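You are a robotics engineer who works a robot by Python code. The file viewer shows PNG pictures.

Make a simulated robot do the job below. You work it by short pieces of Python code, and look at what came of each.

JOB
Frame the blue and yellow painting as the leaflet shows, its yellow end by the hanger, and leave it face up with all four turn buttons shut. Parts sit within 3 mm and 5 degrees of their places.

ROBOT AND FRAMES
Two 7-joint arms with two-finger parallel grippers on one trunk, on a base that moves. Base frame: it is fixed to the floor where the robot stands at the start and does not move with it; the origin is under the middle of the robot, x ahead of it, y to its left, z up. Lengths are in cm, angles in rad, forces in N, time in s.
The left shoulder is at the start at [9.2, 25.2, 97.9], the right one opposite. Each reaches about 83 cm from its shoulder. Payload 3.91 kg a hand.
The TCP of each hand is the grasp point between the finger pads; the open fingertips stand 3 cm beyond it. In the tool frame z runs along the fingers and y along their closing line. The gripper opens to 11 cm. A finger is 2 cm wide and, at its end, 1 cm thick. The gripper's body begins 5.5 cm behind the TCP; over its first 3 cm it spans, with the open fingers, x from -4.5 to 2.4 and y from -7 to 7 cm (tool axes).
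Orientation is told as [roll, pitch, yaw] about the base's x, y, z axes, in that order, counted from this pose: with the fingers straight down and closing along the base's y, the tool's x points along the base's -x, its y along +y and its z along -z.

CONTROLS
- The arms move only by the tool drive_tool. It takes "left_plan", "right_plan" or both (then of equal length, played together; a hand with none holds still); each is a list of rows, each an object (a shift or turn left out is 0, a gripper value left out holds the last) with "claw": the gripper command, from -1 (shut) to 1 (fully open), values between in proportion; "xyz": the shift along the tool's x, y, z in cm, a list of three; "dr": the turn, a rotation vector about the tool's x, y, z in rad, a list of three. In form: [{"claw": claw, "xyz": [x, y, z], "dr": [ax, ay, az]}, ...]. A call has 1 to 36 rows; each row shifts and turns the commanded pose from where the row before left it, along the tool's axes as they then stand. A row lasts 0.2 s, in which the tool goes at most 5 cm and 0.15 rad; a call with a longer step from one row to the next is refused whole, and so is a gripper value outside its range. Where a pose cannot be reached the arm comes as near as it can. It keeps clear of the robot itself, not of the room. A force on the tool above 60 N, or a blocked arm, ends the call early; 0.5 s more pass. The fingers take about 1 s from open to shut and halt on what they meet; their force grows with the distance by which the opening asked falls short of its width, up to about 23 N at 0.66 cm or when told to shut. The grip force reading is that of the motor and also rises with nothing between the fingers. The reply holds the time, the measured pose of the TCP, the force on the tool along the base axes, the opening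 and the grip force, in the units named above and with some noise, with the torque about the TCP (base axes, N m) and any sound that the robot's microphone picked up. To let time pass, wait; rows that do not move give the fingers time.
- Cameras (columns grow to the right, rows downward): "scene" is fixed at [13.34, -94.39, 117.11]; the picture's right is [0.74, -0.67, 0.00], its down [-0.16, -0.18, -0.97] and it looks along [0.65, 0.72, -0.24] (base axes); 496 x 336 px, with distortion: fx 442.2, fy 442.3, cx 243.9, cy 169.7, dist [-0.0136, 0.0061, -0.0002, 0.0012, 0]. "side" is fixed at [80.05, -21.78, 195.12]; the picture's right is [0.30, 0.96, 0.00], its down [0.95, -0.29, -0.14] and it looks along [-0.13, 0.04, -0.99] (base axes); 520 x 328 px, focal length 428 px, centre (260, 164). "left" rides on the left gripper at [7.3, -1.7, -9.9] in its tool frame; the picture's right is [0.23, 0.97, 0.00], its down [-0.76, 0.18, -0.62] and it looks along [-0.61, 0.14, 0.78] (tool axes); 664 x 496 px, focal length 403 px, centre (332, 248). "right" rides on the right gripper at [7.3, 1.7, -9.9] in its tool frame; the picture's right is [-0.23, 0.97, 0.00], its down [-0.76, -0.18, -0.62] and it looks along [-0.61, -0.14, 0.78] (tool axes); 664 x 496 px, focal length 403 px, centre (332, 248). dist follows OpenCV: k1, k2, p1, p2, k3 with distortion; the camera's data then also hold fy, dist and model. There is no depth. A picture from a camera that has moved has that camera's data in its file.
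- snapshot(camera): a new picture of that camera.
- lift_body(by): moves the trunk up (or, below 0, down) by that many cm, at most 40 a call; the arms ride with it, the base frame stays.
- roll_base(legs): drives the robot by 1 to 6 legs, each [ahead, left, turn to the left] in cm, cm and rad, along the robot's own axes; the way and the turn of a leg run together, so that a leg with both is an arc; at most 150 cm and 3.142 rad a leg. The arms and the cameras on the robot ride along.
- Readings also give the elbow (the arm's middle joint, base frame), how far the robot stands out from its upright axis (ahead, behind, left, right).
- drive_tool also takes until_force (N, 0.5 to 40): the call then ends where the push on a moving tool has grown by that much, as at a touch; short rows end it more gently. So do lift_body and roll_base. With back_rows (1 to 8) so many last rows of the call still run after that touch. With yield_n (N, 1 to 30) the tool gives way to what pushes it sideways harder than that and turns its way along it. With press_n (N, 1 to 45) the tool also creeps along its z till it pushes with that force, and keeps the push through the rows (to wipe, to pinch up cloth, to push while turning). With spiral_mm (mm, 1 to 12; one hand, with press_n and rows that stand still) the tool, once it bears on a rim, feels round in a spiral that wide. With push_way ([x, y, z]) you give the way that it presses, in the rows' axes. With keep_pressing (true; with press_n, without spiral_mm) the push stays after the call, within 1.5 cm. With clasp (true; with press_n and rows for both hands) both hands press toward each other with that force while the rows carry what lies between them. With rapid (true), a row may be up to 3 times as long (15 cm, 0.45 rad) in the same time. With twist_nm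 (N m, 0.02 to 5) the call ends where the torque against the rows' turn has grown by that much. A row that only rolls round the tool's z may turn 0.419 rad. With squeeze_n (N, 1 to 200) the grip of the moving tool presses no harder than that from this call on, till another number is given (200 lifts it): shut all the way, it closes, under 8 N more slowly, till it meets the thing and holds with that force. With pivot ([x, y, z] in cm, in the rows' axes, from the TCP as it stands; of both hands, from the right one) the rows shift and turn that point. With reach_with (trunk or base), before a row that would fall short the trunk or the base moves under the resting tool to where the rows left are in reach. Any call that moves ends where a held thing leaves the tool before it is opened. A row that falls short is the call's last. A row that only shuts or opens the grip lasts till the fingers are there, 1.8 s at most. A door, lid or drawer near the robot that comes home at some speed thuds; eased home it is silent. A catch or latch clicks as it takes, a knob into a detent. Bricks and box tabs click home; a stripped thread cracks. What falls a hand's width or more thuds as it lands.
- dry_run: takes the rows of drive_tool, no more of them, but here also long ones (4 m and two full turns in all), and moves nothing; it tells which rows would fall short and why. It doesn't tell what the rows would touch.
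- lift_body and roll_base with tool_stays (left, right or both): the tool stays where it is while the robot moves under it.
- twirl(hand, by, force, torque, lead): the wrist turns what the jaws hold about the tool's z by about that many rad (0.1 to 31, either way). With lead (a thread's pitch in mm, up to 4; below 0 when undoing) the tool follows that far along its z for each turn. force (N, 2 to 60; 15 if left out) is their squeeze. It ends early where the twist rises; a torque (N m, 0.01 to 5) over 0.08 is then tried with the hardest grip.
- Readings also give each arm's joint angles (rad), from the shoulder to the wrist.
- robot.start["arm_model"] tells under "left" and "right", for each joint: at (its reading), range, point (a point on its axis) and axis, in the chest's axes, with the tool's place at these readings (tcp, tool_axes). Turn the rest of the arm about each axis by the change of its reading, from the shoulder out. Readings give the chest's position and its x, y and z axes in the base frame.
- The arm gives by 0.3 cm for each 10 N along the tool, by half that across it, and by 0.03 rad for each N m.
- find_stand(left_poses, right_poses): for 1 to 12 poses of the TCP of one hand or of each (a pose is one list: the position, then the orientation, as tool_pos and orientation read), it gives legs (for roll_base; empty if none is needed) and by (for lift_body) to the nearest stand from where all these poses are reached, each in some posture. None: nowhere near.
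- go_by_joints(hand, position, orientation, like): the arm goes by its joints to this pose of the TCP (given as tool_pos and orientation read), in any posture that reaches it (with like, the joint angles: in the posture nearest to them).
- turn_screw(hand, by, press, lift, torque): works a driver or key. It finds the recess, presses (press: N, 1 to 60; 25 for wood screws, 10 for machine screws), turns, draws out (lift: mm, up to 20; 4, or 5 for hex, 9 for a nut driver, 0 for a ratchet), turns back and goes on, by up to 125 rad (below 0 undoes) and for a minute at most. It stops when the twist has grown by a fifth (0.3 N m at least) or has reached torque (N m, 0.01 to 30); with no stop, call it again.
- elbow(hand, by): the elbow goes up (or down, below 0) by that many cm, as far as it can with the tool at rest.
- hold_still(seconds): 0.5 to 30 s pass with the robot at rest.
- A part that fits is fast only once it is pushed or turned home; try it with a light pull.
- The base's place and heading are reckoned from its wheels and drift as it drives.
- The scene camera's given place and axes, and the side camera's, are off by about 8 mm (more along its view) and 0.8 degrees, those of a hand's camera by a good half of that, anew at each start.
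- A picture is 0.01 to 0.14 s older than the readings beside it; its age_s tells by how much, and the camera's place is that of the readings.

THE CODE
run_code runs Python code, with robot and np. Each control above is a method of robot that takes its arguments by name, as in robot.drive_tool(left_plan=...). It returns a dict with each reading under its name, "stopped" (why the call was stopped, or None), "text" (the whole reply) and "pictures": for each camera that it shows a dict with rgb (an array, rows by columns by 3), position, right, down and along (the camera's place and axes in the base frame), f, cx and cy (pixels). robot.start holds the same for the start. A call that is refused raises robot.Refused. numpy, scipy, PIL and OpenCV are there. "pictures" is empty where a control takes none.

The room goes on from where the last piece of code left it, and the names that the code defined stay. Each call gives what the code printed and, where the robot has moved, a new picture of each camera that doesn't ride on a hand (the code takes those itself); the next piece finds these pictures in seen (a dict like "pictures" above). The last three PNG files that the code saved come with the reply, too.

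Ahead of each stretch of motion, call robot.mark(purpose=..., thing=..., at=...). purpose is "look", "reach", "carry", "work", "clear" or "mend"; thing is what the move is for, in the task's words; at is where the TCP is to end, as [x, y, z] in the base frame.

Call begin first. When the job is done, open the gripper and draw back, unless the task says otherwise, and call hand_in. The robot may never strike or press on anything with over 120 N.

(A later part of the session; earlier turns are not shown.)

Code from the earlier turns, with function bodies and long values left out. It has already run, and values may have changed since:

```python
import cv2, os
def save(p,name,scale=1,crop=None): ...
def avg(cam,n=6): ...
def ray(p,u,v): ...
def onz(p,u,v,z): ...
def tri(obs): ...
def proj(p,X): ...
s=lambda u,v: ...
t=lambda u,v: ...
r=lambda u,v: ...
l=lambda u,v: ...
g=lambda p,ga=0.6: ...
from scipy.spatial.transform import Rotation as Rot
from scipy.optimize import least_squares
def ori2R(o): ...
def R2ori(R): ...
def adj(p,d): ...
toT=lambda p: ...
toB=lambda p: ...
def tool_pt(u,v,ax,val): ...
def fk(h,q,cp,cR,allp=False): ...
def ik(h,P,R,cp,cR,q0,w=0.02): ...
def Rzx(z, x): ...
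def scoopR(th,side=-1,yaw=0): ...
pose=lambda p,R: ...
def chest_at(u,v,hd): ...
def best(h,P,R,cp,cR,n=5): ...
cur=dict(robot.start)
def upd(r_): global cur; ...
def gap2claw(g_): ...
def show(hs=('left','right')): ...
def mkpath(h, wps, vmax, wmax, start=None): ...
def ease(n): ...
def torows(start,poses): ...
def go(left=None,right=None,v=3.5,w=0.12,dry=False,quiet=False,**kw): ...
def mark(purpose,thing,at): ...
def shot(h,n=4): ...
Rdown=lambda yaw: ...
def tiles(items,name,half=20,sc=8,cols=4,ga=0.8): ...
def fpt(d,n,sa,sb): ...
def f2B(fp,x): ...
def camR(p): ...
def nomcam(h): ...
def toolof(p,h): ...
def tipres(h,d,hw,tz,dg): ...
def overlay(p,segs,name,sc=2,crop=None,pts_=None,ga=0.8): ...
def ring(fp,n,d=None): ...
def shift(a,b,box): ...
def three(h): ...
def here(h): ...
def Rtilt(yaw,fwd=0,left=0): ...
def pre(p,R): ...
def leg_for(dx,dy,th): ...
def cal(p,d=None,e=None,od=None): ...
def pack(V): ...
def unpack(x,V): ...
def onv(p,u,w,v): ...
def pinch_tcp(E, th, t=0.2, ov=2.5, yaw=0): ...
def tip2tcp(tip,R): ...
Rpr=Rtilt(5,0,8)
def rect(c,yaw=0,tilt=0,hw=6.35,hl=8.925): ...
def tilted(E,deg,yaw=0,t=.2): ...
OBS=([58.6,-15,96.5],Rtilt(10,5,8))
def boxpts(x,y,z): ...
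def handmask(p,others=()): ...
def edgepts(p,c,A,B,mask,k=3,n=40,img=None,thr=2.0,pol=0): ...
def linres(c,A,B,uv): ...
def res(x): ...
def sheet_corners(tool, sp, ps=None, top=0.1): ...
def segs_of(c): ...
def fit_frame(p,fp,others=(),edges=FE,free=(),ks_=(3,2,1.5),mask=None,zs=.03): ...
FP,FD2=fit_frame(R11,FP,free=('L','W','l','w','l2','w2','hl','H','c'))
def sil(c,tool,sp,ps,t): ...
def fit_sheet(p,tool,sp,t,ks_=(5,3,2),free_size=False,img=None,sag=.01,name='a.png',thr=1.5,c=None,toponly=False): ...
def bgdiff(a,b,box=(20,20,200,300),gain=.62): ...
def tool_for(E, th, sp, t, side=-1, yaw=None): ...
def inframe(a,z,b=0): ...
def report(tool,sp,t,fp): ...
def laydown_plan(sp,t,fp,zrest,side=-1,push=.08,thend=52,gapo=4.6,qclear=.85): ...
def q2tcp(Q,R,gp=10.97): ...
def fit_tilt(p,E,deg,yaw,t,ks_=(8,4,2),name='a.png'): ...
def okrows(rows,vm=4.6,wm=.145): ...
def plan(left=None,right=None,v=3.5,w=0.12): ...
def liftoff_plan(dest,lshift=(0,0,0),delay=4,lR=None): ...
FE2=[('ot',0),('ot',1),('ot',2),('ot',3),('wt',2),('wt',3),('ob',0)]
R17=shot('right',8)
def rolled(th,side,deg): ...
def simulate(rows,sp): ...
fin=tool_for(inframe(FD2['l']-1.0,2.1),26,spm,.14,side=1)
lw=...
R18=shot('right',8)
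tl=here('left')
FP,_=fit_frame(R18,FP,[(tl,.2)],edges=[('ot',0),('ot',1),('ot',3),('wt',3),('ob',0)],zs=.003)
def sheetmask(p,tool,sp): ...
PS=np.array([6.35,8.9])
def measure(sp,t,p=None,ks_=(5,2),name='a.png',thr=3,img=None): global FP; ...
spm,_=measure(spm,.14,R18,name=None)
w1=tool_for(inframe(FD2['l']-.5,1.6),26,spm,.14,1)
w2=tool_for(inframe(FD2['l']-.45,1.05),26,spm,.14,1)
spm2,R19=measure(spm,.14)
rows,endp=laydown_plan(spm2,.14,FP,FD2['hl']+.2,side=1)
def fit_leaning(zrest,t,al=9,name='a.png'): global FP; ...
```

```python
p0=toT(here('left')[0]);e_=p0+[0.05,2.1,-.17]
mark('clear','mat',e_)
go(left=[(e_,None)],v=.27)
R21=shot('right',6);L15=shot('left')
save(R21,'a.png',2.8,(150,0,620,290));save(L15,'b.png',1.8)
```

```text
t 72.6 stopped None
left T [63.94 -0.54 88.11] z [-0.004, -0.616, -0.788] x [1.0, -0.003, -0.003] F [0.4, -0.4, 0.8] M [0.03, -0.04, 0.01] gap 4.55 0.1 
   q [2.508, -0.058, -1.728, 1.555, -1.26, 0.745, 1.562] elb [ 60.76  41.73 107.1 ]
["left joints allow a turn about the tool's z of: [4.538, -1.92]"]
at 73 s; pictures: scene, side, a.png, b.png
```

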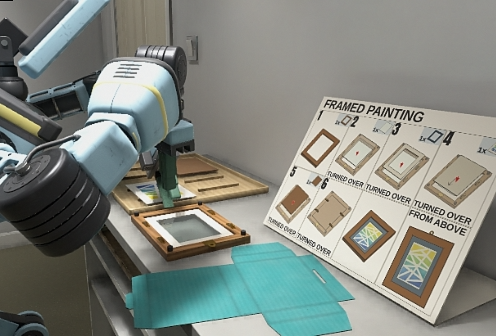

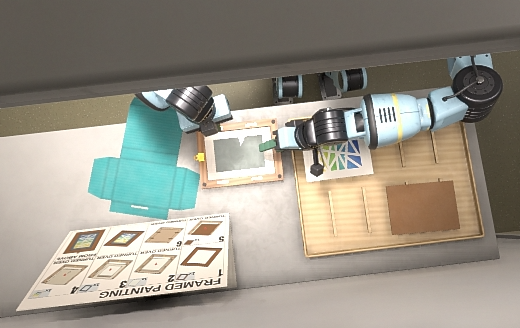

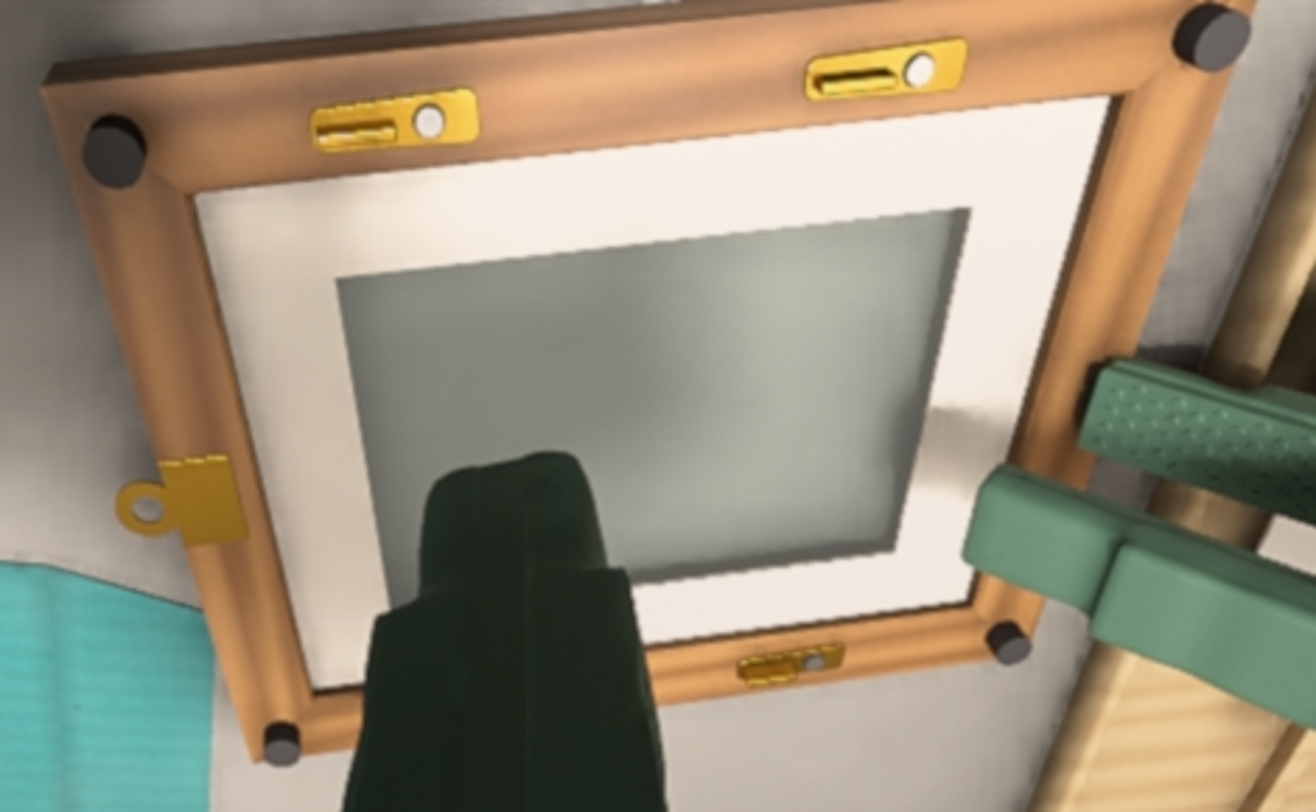

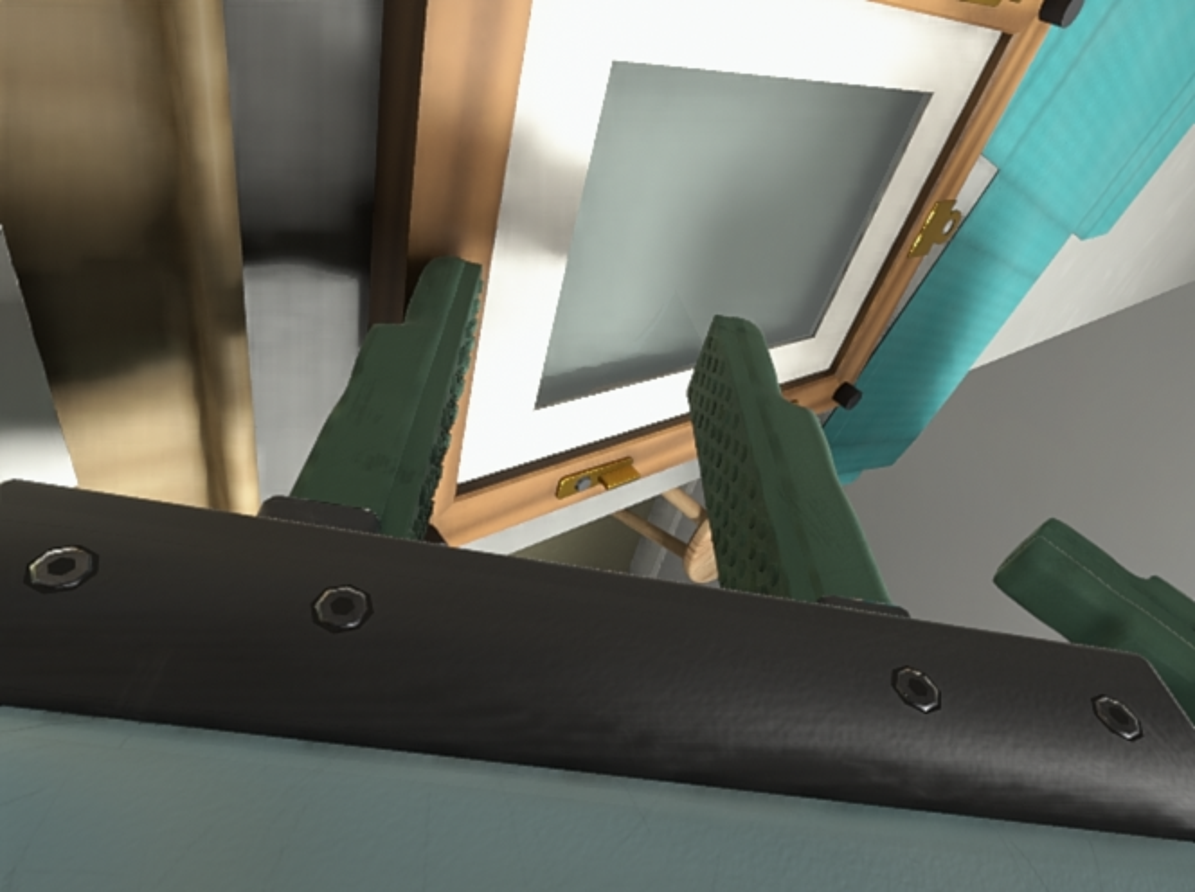

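```python
FL=82.42
Rs=scoopR(25,1,0.006);zs=toT(Rs[:,2])
Qp=np.array([67.3,22.55,83.95]);G=q2tcp(Qp,Rs);pre_=G-2.8*zs
print(G,pre_,Qp-2.8*zs)
pl0=toT(here('left')[0]);tp=tip2tcp([67.4,7.35,84.3],Rpr)
lw=[(pl0+[.2,2.5,3],None,5.5),(pre_+[-.3,-1.5,3.0],scoopR(29,1),11),(pre_,Rs,11)]
rw=[(tp+[-1.5,-3,5],Rpr),(tp,Rpr)]
pl_=plan(lw,rw,v=2.4)
def sep(pl_):
    (P,R),(Q,S_)=here('left'),here('right');gp=cur['left_finger_gap'];o=[]
    for a,b in zip(pl_['left_plan'],pl_['right_plan']):
        P=P+R@a['xyz'];R=R@Rot.from_rotvec(a['dr']).as_matrix();Q=Q+S_@b['xyz'];S_=S_@Rot.from_rotvec(b.get('dr',[0,0,0])).as_matrix();gp=(a['claw']+1)*5.5 if 'claw' in a else gp
        body=np.r_[boxpts((-4.5,-1,2.4),np.linspace(-7,7,8),(-5.5,-8.5)),boxpts((-5,0,5),(-5,0,5),(-12,-16,-20,-24)),boxpts((7,9.5),(-2,2),(-9,-12))]
        A=np.r_[body,boxpts((0,),(-gp/2-1,gp/2+1),(3,0,-3))]@R.T+P;B=np.r_[body,boxpts((0,),(-1,1),(3,0,-3))]@S_.T+Q
        o.append(np.linalg.norm(A[:,None]-B,axis=2).min())
    return np.array(o)
print(sep(pl_),robot.dry_run(**pl_)['text'])
```

```text
[67.3  22.95 90.19] [67.28 25.49 91.37] [67.28 25.09 85.13]
[7.75 6.2  4.85 4.59 5.01 5.83 6.11 5.94 5.45 5.41 5.72 6.25 7.03 7.21 7.26] every row is in reach
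at 73 s; pictures: scene, side
```

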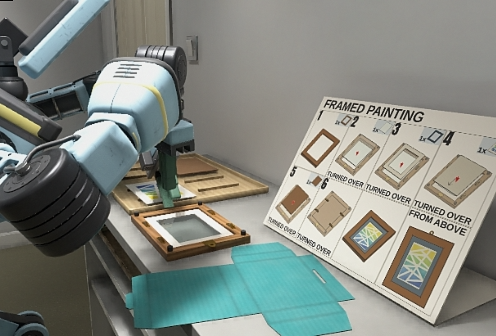

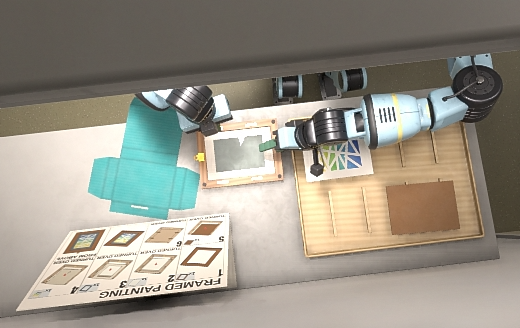

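```python
lw=[(pl0+[.2,4,2.8],scoopR(48,1),5.0),(pre_+[-.3,-1.5,3.0],scoopR(29,1),11),(pre_,Rs,11)]
print(sep(plan(lw,rw,v=2.4)))
mark('reach','blue and yellow painting',G)
go(left=lw,right=rw,v=2.4)
L16=shot('left');R22=shot('right')
sg=rect([67.35,15.41,83.25],.006,hl=8.9)
overlay(cal(L16),sg,'a.png',1.5);overlay(cal(R22),sg,'b.png',1.5)
```

```text
[8.03 7.02 6.02 5.8  6.15 6.79 6.97 6.46 5.9  5.74 5.91 6.33 7.05 7.22 7.26]
t 76.1 stopped None
left T [67.13 25.59 91.39] z [0.008, -0.904, -0.427] x [1.0, 0.006, 0.005] F [0.5, 0.5, 1.4] M [0.02, 0.01, -0.01] gap 10.94 0.0 
   q [2.157, 0.876, -1.454, 2.072, -0.99, 0.63, 0.92] elb [53.02 70.06 97.07]
right T [67.68  6.83 87.24] z [0.001, 0.142, -0.99] x [-0.996, -0.089, -0.014] F [1.0, 0.1, 0.3] M [0.01, 0.0, 0.03] gap 0.0 17.9 
   q [2.257, 0.723, -1.372, 1.984, -1.407, 1.63, -1.953] elb [ 56.04 -23.72  99.87]
["left joints allow a turn about the tool's z of: [4.189, -3.491]", "right joints allow a turn about the tool's z of: [5.061, -1.047]"]
at 76 s; pictures: scene, side, a.png, b.png
```

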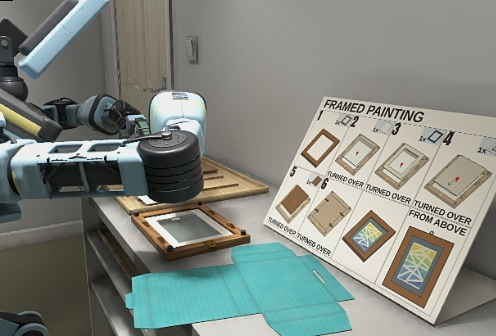

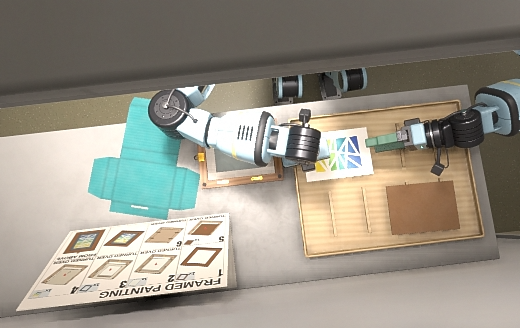

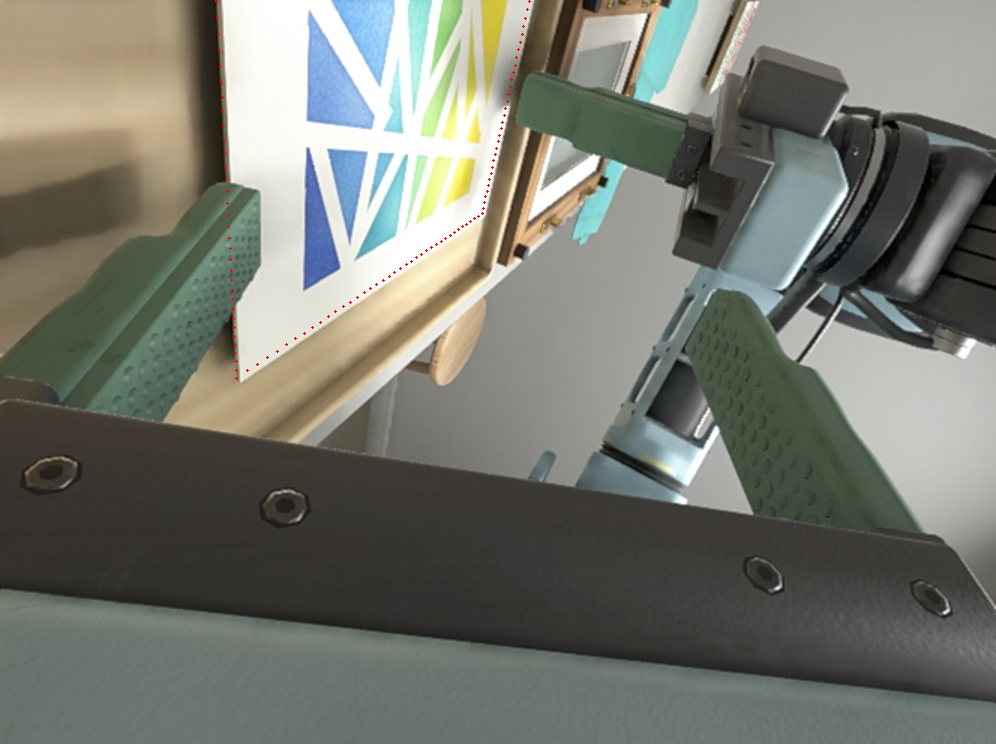

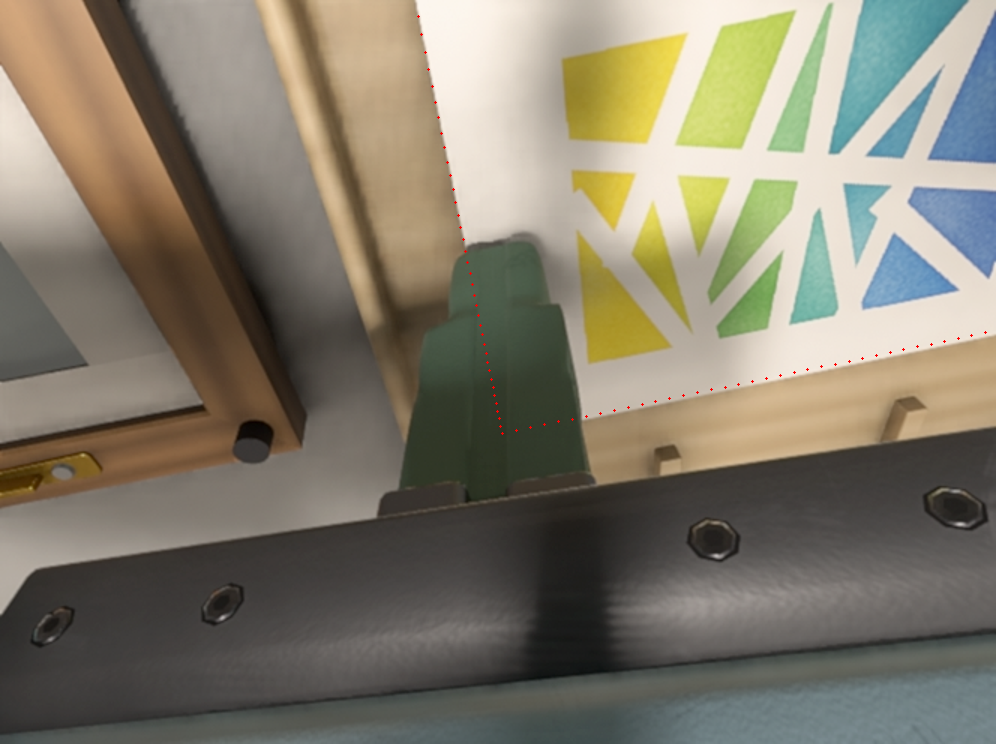

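```python
tp=tip2tcp([67.55,7.3,82.63],Rpr)
mark('work','blue and yellow painting',tp)
go(right=[(tp,Rpr)],v=0.25,until_force=5)
L17=shot('left')
xt,Nn=fit_tilt(L17,[67.4,6.55,FL],8.6,0.006,.1)
```

```text
t 78.0 stopped None
right T [67.36  7.11 85.75] z [0.004, 0.143, -0.99] x [-0.996, -0.089, -0.016] F [-0.6, -0.7, 4.7] M [0.06, 0.02, 0.0] gap 0.0 18.1 
   q [2.227, 0.724, -1.382, 2.005, -1.44, 1.607, -1.943] elb [ 55.74 -23.49  98.88]
["right joints allow a turn about the tool's z of: [4.887, -1.047]"]
[67.13, 6.477, 82.577, 8.46, -0.003] raised end (underside) [67.18 24.13 85.2 ] [25, 0, 44, 50]
at 78 s; pictures: scene, side, a.png
```

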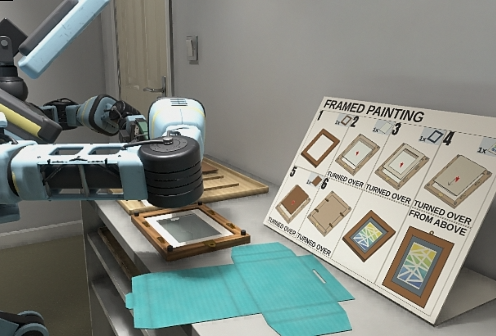

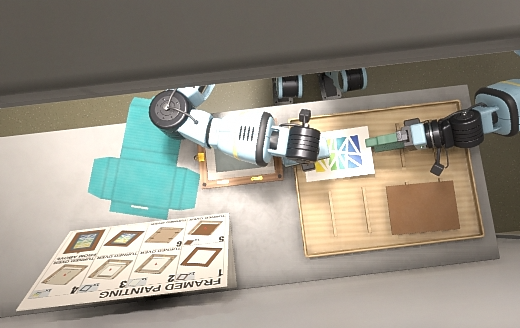

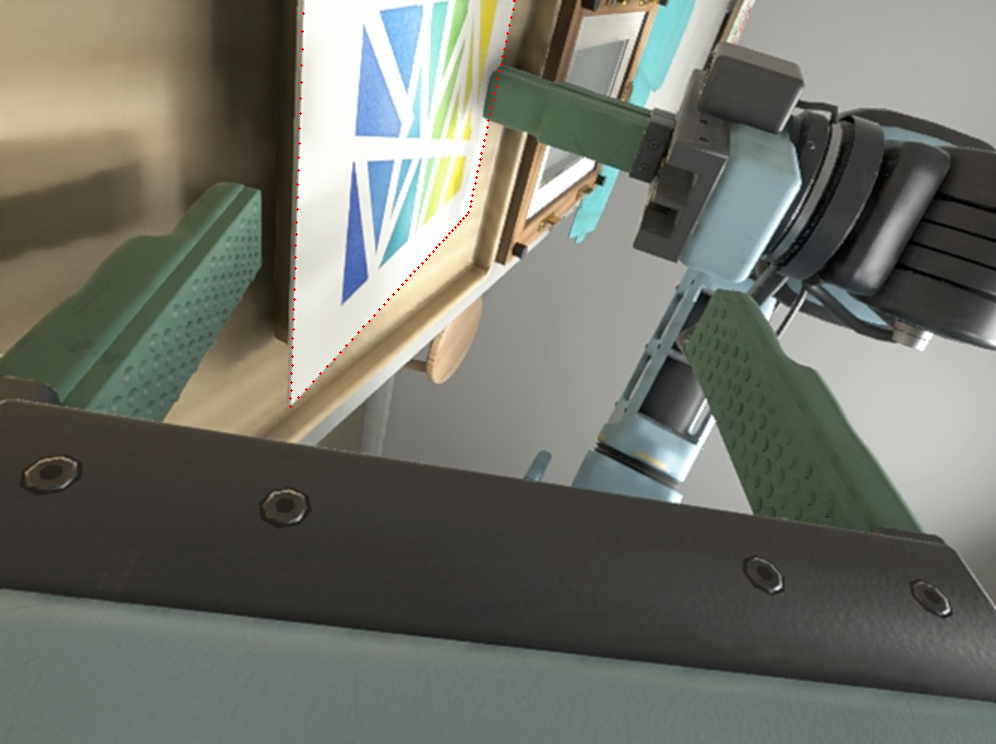

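```python
Rs=scoopR(25,1,0.0)
G=q2tcp([67.2,22.45,83.95],Rs)
mark('reach','blue and yellow painting',G)
r_=go(left=[(G,Rs)],v=0.7,until_force=4)
L18=shot('left');xt2,Nn=fit_tilt(L18,xt[:3],xt[3],xt[4],.1)
P,R=here('left');Qn=toT(P+R@[0,-5.47,3]);print('tip',Qn)
if r_['stopped'] is None and Nn[1]-Qn[1]>1.2 and Nn[2]>Qn[2]+.6:
    upd(robot.drive_tool(**liftoff_plan([OBS],(0,.5,.55))));show()
    L19=shot('left');R23=shot('right',8);save(L19,'b.png',1.5)
    FP,_=fit_frame(R23,FP,edges=[('ot',0),('ot',1),('ot',2),('ot',3),('ob',0)],ks_=(5,2,1.5))
```

```text
t 79.9 stopped None
left T [67.32 22.86 90.25] z [0.006, -0.904, -0.428] x [1.0, 0.005, 0.004] F [0.0, -0.2, -1.2] M [0.02, -0.01, 0.0] gap 10.94 0.0 
   q [2.162, 0.798, -1.497, 2.051, -1.056, 0.576, 0.974] elb [54.83 68.54 96.81]
["left joints allow a turn about the tool's z of: [4.189, -3.665]"]
[67.197, 6.526, 82.568, 8.518, -0.003] raised end (underside) [67.26 24.18 85.21] [27, 0, 27, 45]
tip [67.35 22.49 84.03]
t 83.2 stopped None
left T [67.32 23.34 90.83] z [0.007, -0.905, -0.426] x [1.0, 0.005, 0.005] F [-0.2, 0.1, 0.3] M [0.01, 0.06, -0.05] gap 0.08 22.8 
   q [2.159, 0.813, -1.485, 2.054, -1.042, 0.588, 0.963] elb [54.48 68.64 97.09]
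right T [ 58.55 -15.02  96.61] z [0.082, 0.131, -0.988] x [-0.983, -0.153, -0.102] F [-0.5, 0.1, 0.3] M [-0.03, 0.0, -0.01] gap 0.0 17.4 
   q [2.349, 1.395, -1.119, 2.164, -1.169, 1.88, -2.433] elb [ 37.08 -36.   100.71]
frame [63.9325, -10.2927, 82.1925, -1.5764] [('ot', 0, 22, -0.01), ('ot', 1, 38, 0.01), ('ot', 2, 16, 0.05), ('ot', 3, 39, -0.01), ('ob', 0, 14, 0.04)] {}
at 83 s; pictures: scene, side, a.png, b.png
```

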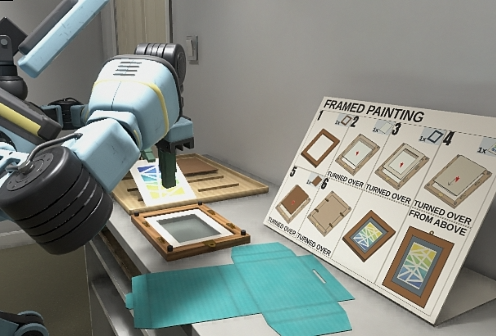

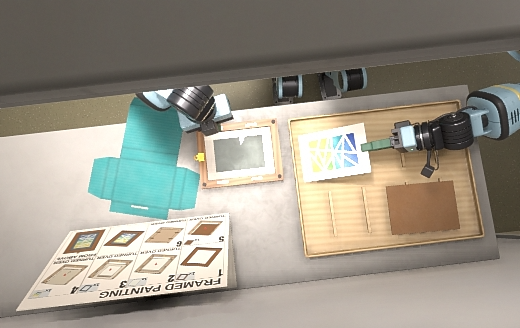

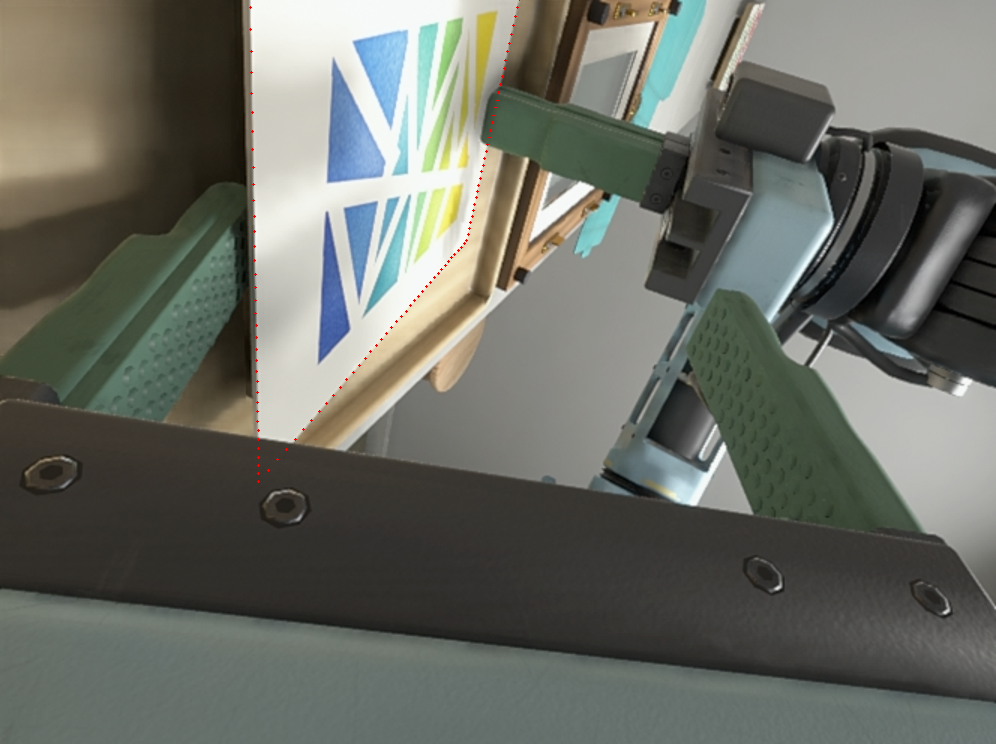

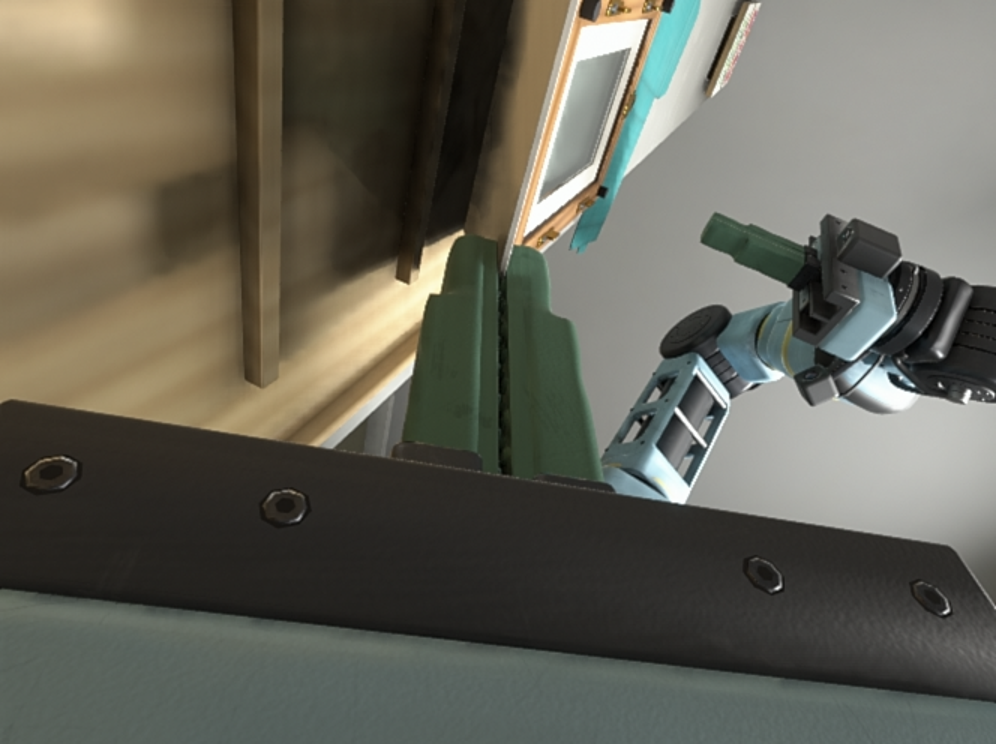

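```python
spp=np.array([0,1.3,0,0,0,0])
p0=toT(here('left')[0]);fin=tool_for(inframe(FD2['l']-0.9,2.1),26,spp,.16,side=-1)
lw=[(p0+[0,.2,2.7],rolled(25,1,0)),([67,22.5,97.5],rolled(22,1,30)),([66,19.5,99],rolled(20,1,90)),([65,13.5,98],rolled(22,1,150)),([64.2,6,95.5],rolled(26,1,180)),fin]
pl_=plan(left=lw,v=2.2,w=.13);print(len(pl_['left_plan']));simulate(pl_['left_plan'],spp);tx=robot.dry_run(**pl_)['text'];print(tx)
if tx.startswith('every row'):
    mark('carry','blue and yellow painting',fin[0]-[0,1,1.2])
    go(left=lw,v=2.2,w=.13)
    spp,R24=measure(spp,.16,ks_=(10,5,2))
```

```text
31
0 [67.33 23.42 91.66] lowest [61.08  6.07 83.6 ] to right hand 23.1
2 [67.3  23.48 94.6 ] lowest [61.02  6.3  86.21] to right hand 22.3
4 [67.13 22.93 96.76] lowest [61.21  6.15 87.34] to right hand 20.2
6 [66.93 22.28 97.73] lowest [61.72  5.88 87.29] to right hand 18.1
8 [66.7  21.65 98.3 ] lowest [62.64  5.6  86.86] to right hand 15.7
10 [66.45 20.95 98.71] lowest [63.77  5.11 86.58] to right hand 13.4
12 [66.18 20.13 98.95] lowest [65.02  4.38 86.47] to right hand 11.3
14 [65.92 19.17 98.99] lowest [66.53  3.42 86.48] to right hand 9.7
16 [65.68 18.04 98.88] lowest [67.84  2.25 86.58] to right hand 8.6
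18 [65.46 16.67 98.64] lowest [69.06  0.7  86.92] to right hand 8.4
20 [65.21 14.96 98.3 ] lowest [70.05 -1.31 87.48] to right hand 9.1
22 [64.9  12.74 97.81] lowest [70.62 -3.89 88.02] to right hand 8.7
24 [64.46  9.04 96.59] lowest [70.63 -7.9  87.64] to right hand 6.9
26 [64.14  4.98 95.13] lowest [ 57.78 -12.22  86.85] to right hand 7.3
28 [64.    0.9  93.58] lowest [ 57.58 -16.28  85.3 ] to right hand 6.9
30 [63.98 -1.22 92.74] lowest [ 57.54 -18.4   84.45] to right hand 6.7
every row is in reach
t 89.9 stopped None
left T [64.16 -1.25 92.68] z [-0.006, -0.898, -0.441] x [-1.0, 0.006, 0.002] F [-0.7, 0.5, -0.2] M [0.07, -0.03, 0.01] gap 0.08 22.6 
   q [2.073, 0.068, -1.335, 1.707, -1.731, 0.698, -1.515] elb [62.16 46.05 94.19]
["left joints allow a turn about the tool's z of: [1.396, -4.712]"]
sheet [-0.1425, 1.3638, -0.0063, -0.0016, -0.0028, -0.0514] [6.35, 8.9] [(29, 0.02, 0.1), (60, -0.02, 0.14), (42, 0.04, 0.05), (18, -0.12, 0.12)]
lower corners [[70.64, -2.46, 92.04], [57.94, -2.47, 92.06], [57.95, -18.44, 84.19], [70.65, -18.42, 84.17]]
frame [63.9286, -10.2033, 82.2094, -1.5759] [('ot', 0, 21, -0.03), ('ot', 1, 37, -0.02), ('ot', 3, 12, 0.04), ('wt', 3, 10, 0.02), ('ob', 0, 14, 0.03)] {}
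in frame (a,b,z): held [-7.74  0.32  9.84] free [8.23 0.41 1.97] free corners [ 8.27 -5.94  1.98] [8.19 6.76 1.96]
at 90 s; pictures: scene, side, a.png
```

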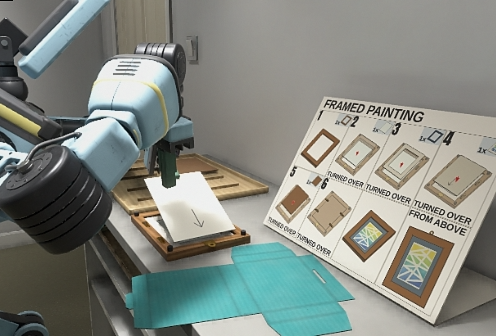

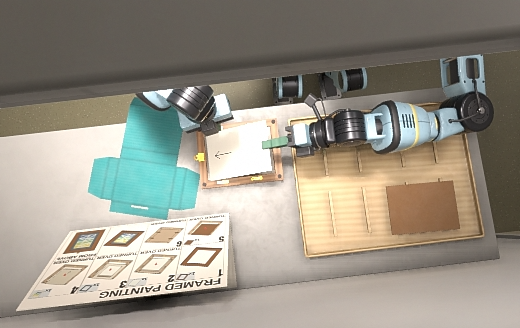

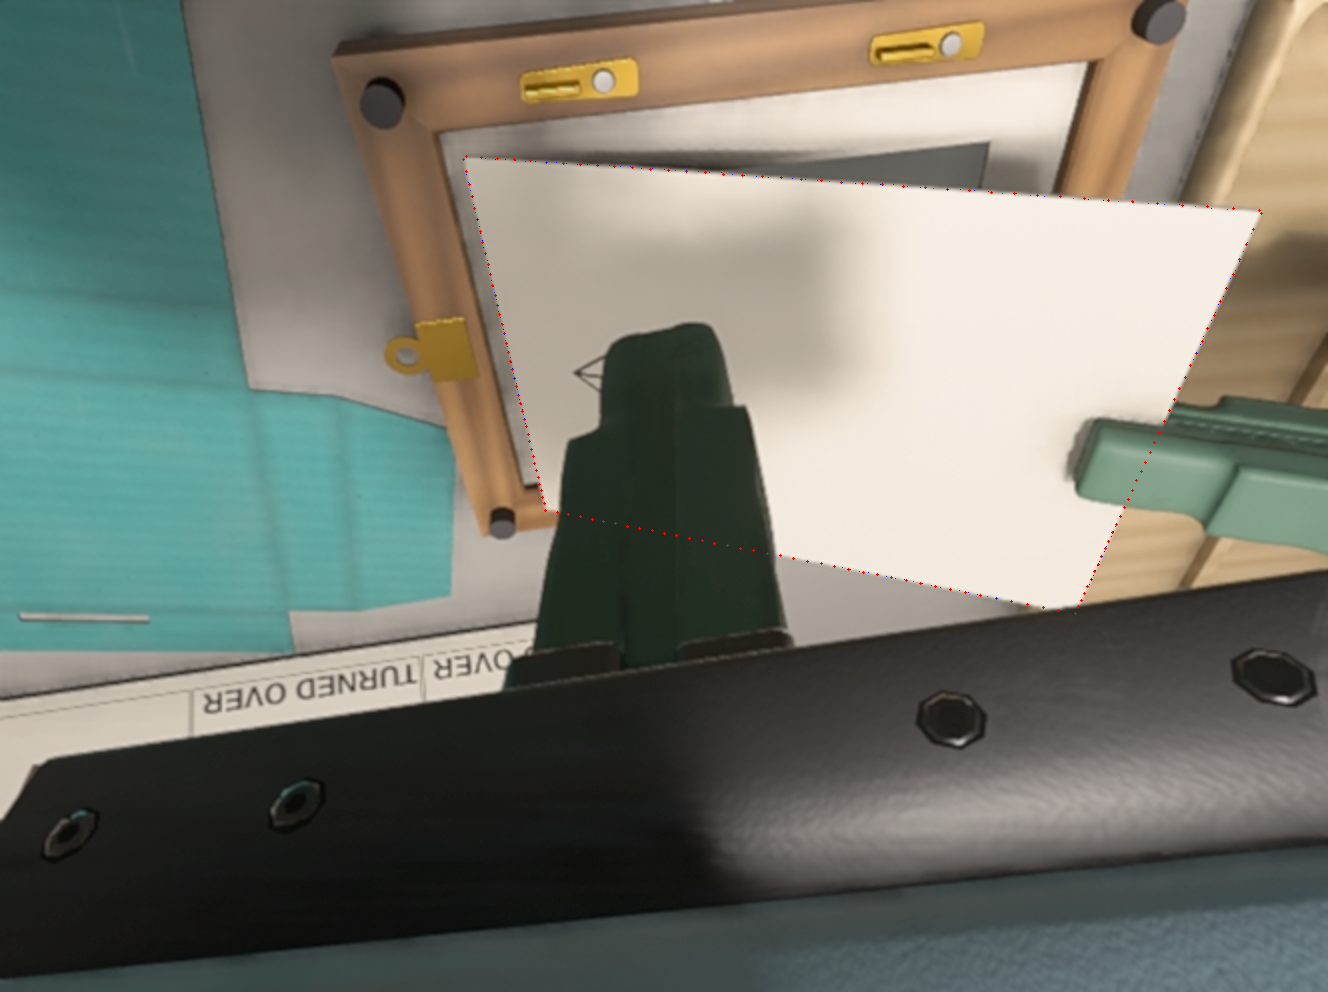

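```python
w1=tool_for(inframe(FD2['l']-.5,1.7),26,spp,.16);w2=tool_for(inframe(FD2['l']-.45,1.13),26,spp,.16)
go(left=[w1,w2],v=.3,w=.02,until_force=4)
spp2,R25=measure(spp,.16)
```

```text
t 91.4 stopped None
left T [63.67 -1.39 91.82] z [-0.013, -0.904, -0.427] x [-1.0, 0.015, -0.001] F [1.3, 0.6, 0.5] M [-0.1, 0.05, 0.0] gap 0.08 22.8 
   q [2.049, 0.07, -1.347, 1.721, -1.758, 0.674, -1.515] elb [62.32 45.7  93.11]
["left joints allow a turn about the tool's z of: [1.396, -4.712]"]
sheet [-0.1046, 1.4283, -0.0076, 0.0032, -0.0058, -0.042] [6.35, 8.9] [(36, 0.05, 0.09), (60, 0.02, 0.18), (51, 0.03, 0.04), (23, -0.12, 0.12)]
lower corners [[70.11, -2.7, 91.16], [57.41, -2.63, 91.18], [57.31, -18.76, 83.64], [70.01, -18.83, 83.62]]
frame [63.9327, -10.2088, 82.2146, -1.5758] [('ot', 0, 21, -0.06), ('ot', 1, 38, -0.02), ('ot', 3, 9, 0.01), ('wt', 3, 6, 0.07), ('ob', 0, 14, 0.05)] {}
in frame (a,b,z): held [-7.54 -0.21  8.96] free [ 8.58 -0.23  1.41] free corners [ 8.58 -6.58  1.42] [8.59 6.12 1.4 ]
at 91 s; pictures: scene, side, a.png
```

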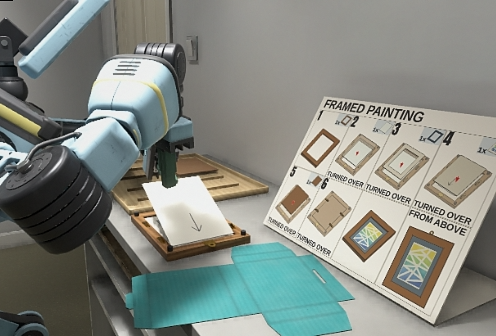

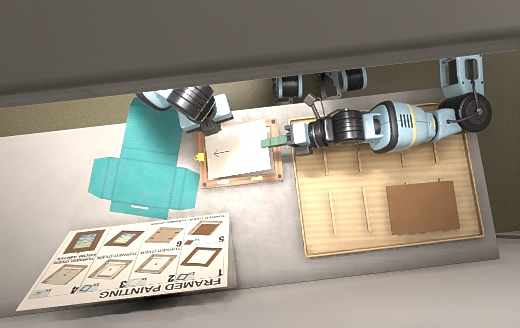

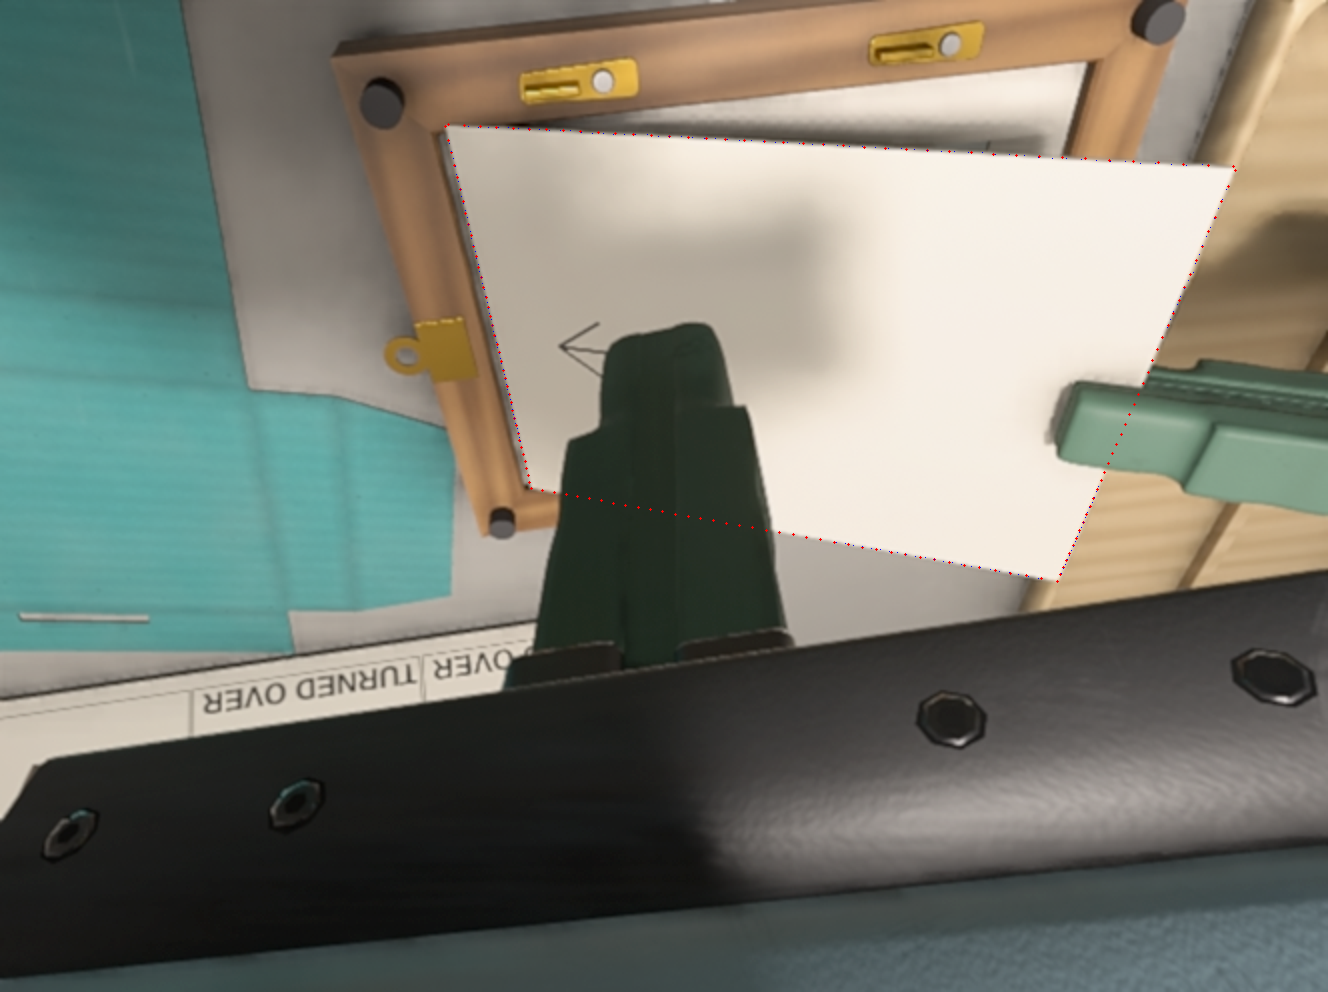

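```python
spp2[3:]=[0,-.002,-.04]
w1=tool_for(inframe(FD2['l']-.4,1.5),25.4,spp2,.16);w2=tool_for(inframe(FD2['l']-.35,1.3),25.4,spp2,.16)
go(left=[w1,w2],v=.2,w=.02,until_force=4)
spp3,R26=measure(spp2,.16)
```

```text
t 92.6 stopped None
left T [63.92 -1.47 91.72] z [-0.015, -0.899, -0.437] x [-1.0, 0.015, 0.004] F [-0.8, 0.2, -0.8] M [0.02, -0.03, 0.04] gap 0.08 22.8 
   q [2.054, 0.065, -1.346, 1.707, -1.74, 0.686, -1.525] elb [62.52 45.94 93.45]
["left joints allow a turn about the tool's z of: [1.396, -4.712]"]
sheet [-0.1193, 1.3697, -0.0078, -0.0034, -0.003, -0.0389] [6.35, 8.9] [(36, 0.06, 0.09), (60, 0.02, 0.19), (50, 0.02, 0.05), (23, -0.07, 0.08)]
lower corners [[70.37, -2.73, 91.07], [57.67, -2.65, 91.11], [57.55, -18.64, 83.28], [70.25, -18.71, 83.24]]
frame [63.9289, -10.2098, 82.2099, -1.576] [('ot', 0, 21, -0.03), ('ot', 1, 37, -0.0), ('ot', 3, 10, 0.04), ('wt', 3, 7, 0.04), ('ob', 0, 14, 0.04)] {}
in frame (a,b,z): held [-7.52  0.05  8.88] free [8.47 0.01 1.05] free corners [ 8.46 -6.34  1.07] [8.47 6.36 1.03]
at 93 s; pictures: scene, side, a.png
```

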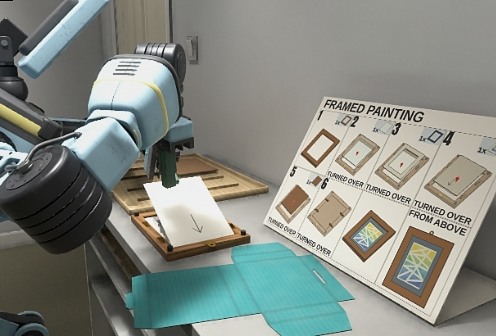

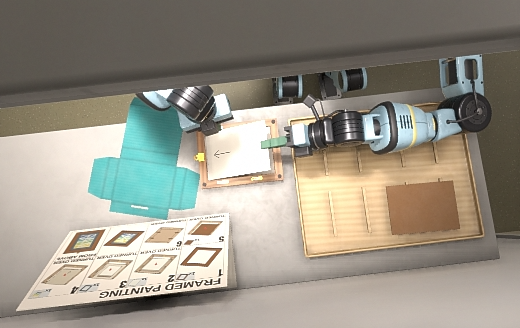

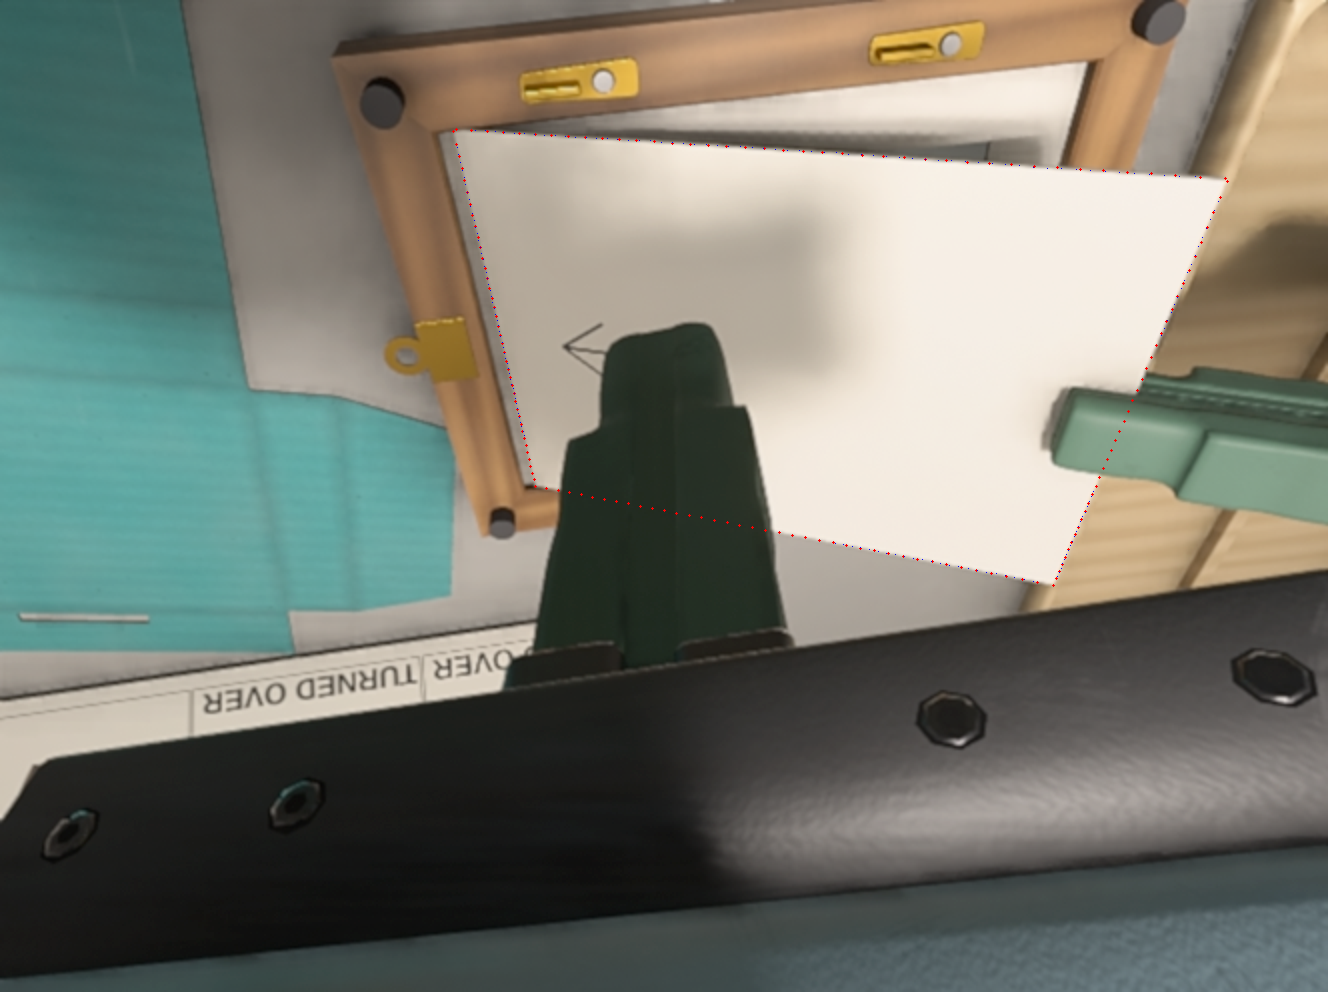

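```python
rows,endp=laydown_plan(spp3,.16,FP,FD2['hl']+.34,side=-1,push=.05)
print(robot.dry_run(left_plan=rows)['text'])
mark('carry','blue and yellow painting',endp)
upd(robot.drive_tool(left_plan=rows));show(['left'])
C,R27=fit_leaning(FD2['hl']+.34,.16,8.8)
```

```text
first shift [-0.06 -0.47 -0.08] end [63.86 -2.6  88.26] 8.45620908809684
every row is in reach
t 97.0 stopped None
left T [63.77 -2.67 88.38] z [-0.009, -0.616, -0.788] x [-1.0, 0.006, 0.007] F [-0.3, -0.2, -0.8] M [0.0, 0.04, 0.01] gap 4.56 0.3 
   q [2.232, -0.122, -1.429, 1.478, -1.58, 1.049, -1.536] elb [61.81 39.58 99.35]
frame [63.9109, -10.3145, 82.209, -1.5767] [('ot', 0, 21, 0.01), ('ot', 1, 38, -0.01), ('ot', 2, 2, 0.21), ('ot', 3, 17, -0.0), ('wt', 3, 1, 0.13), ('ob', 0, 13, 0.01)] {}
tilt 9.2 free [ 8.96 -0.04  1.08] held [-8.61 -0.04  3.92] [47, 19, 17, 34]
at 97 s; pictures: scene, side, a.png
```

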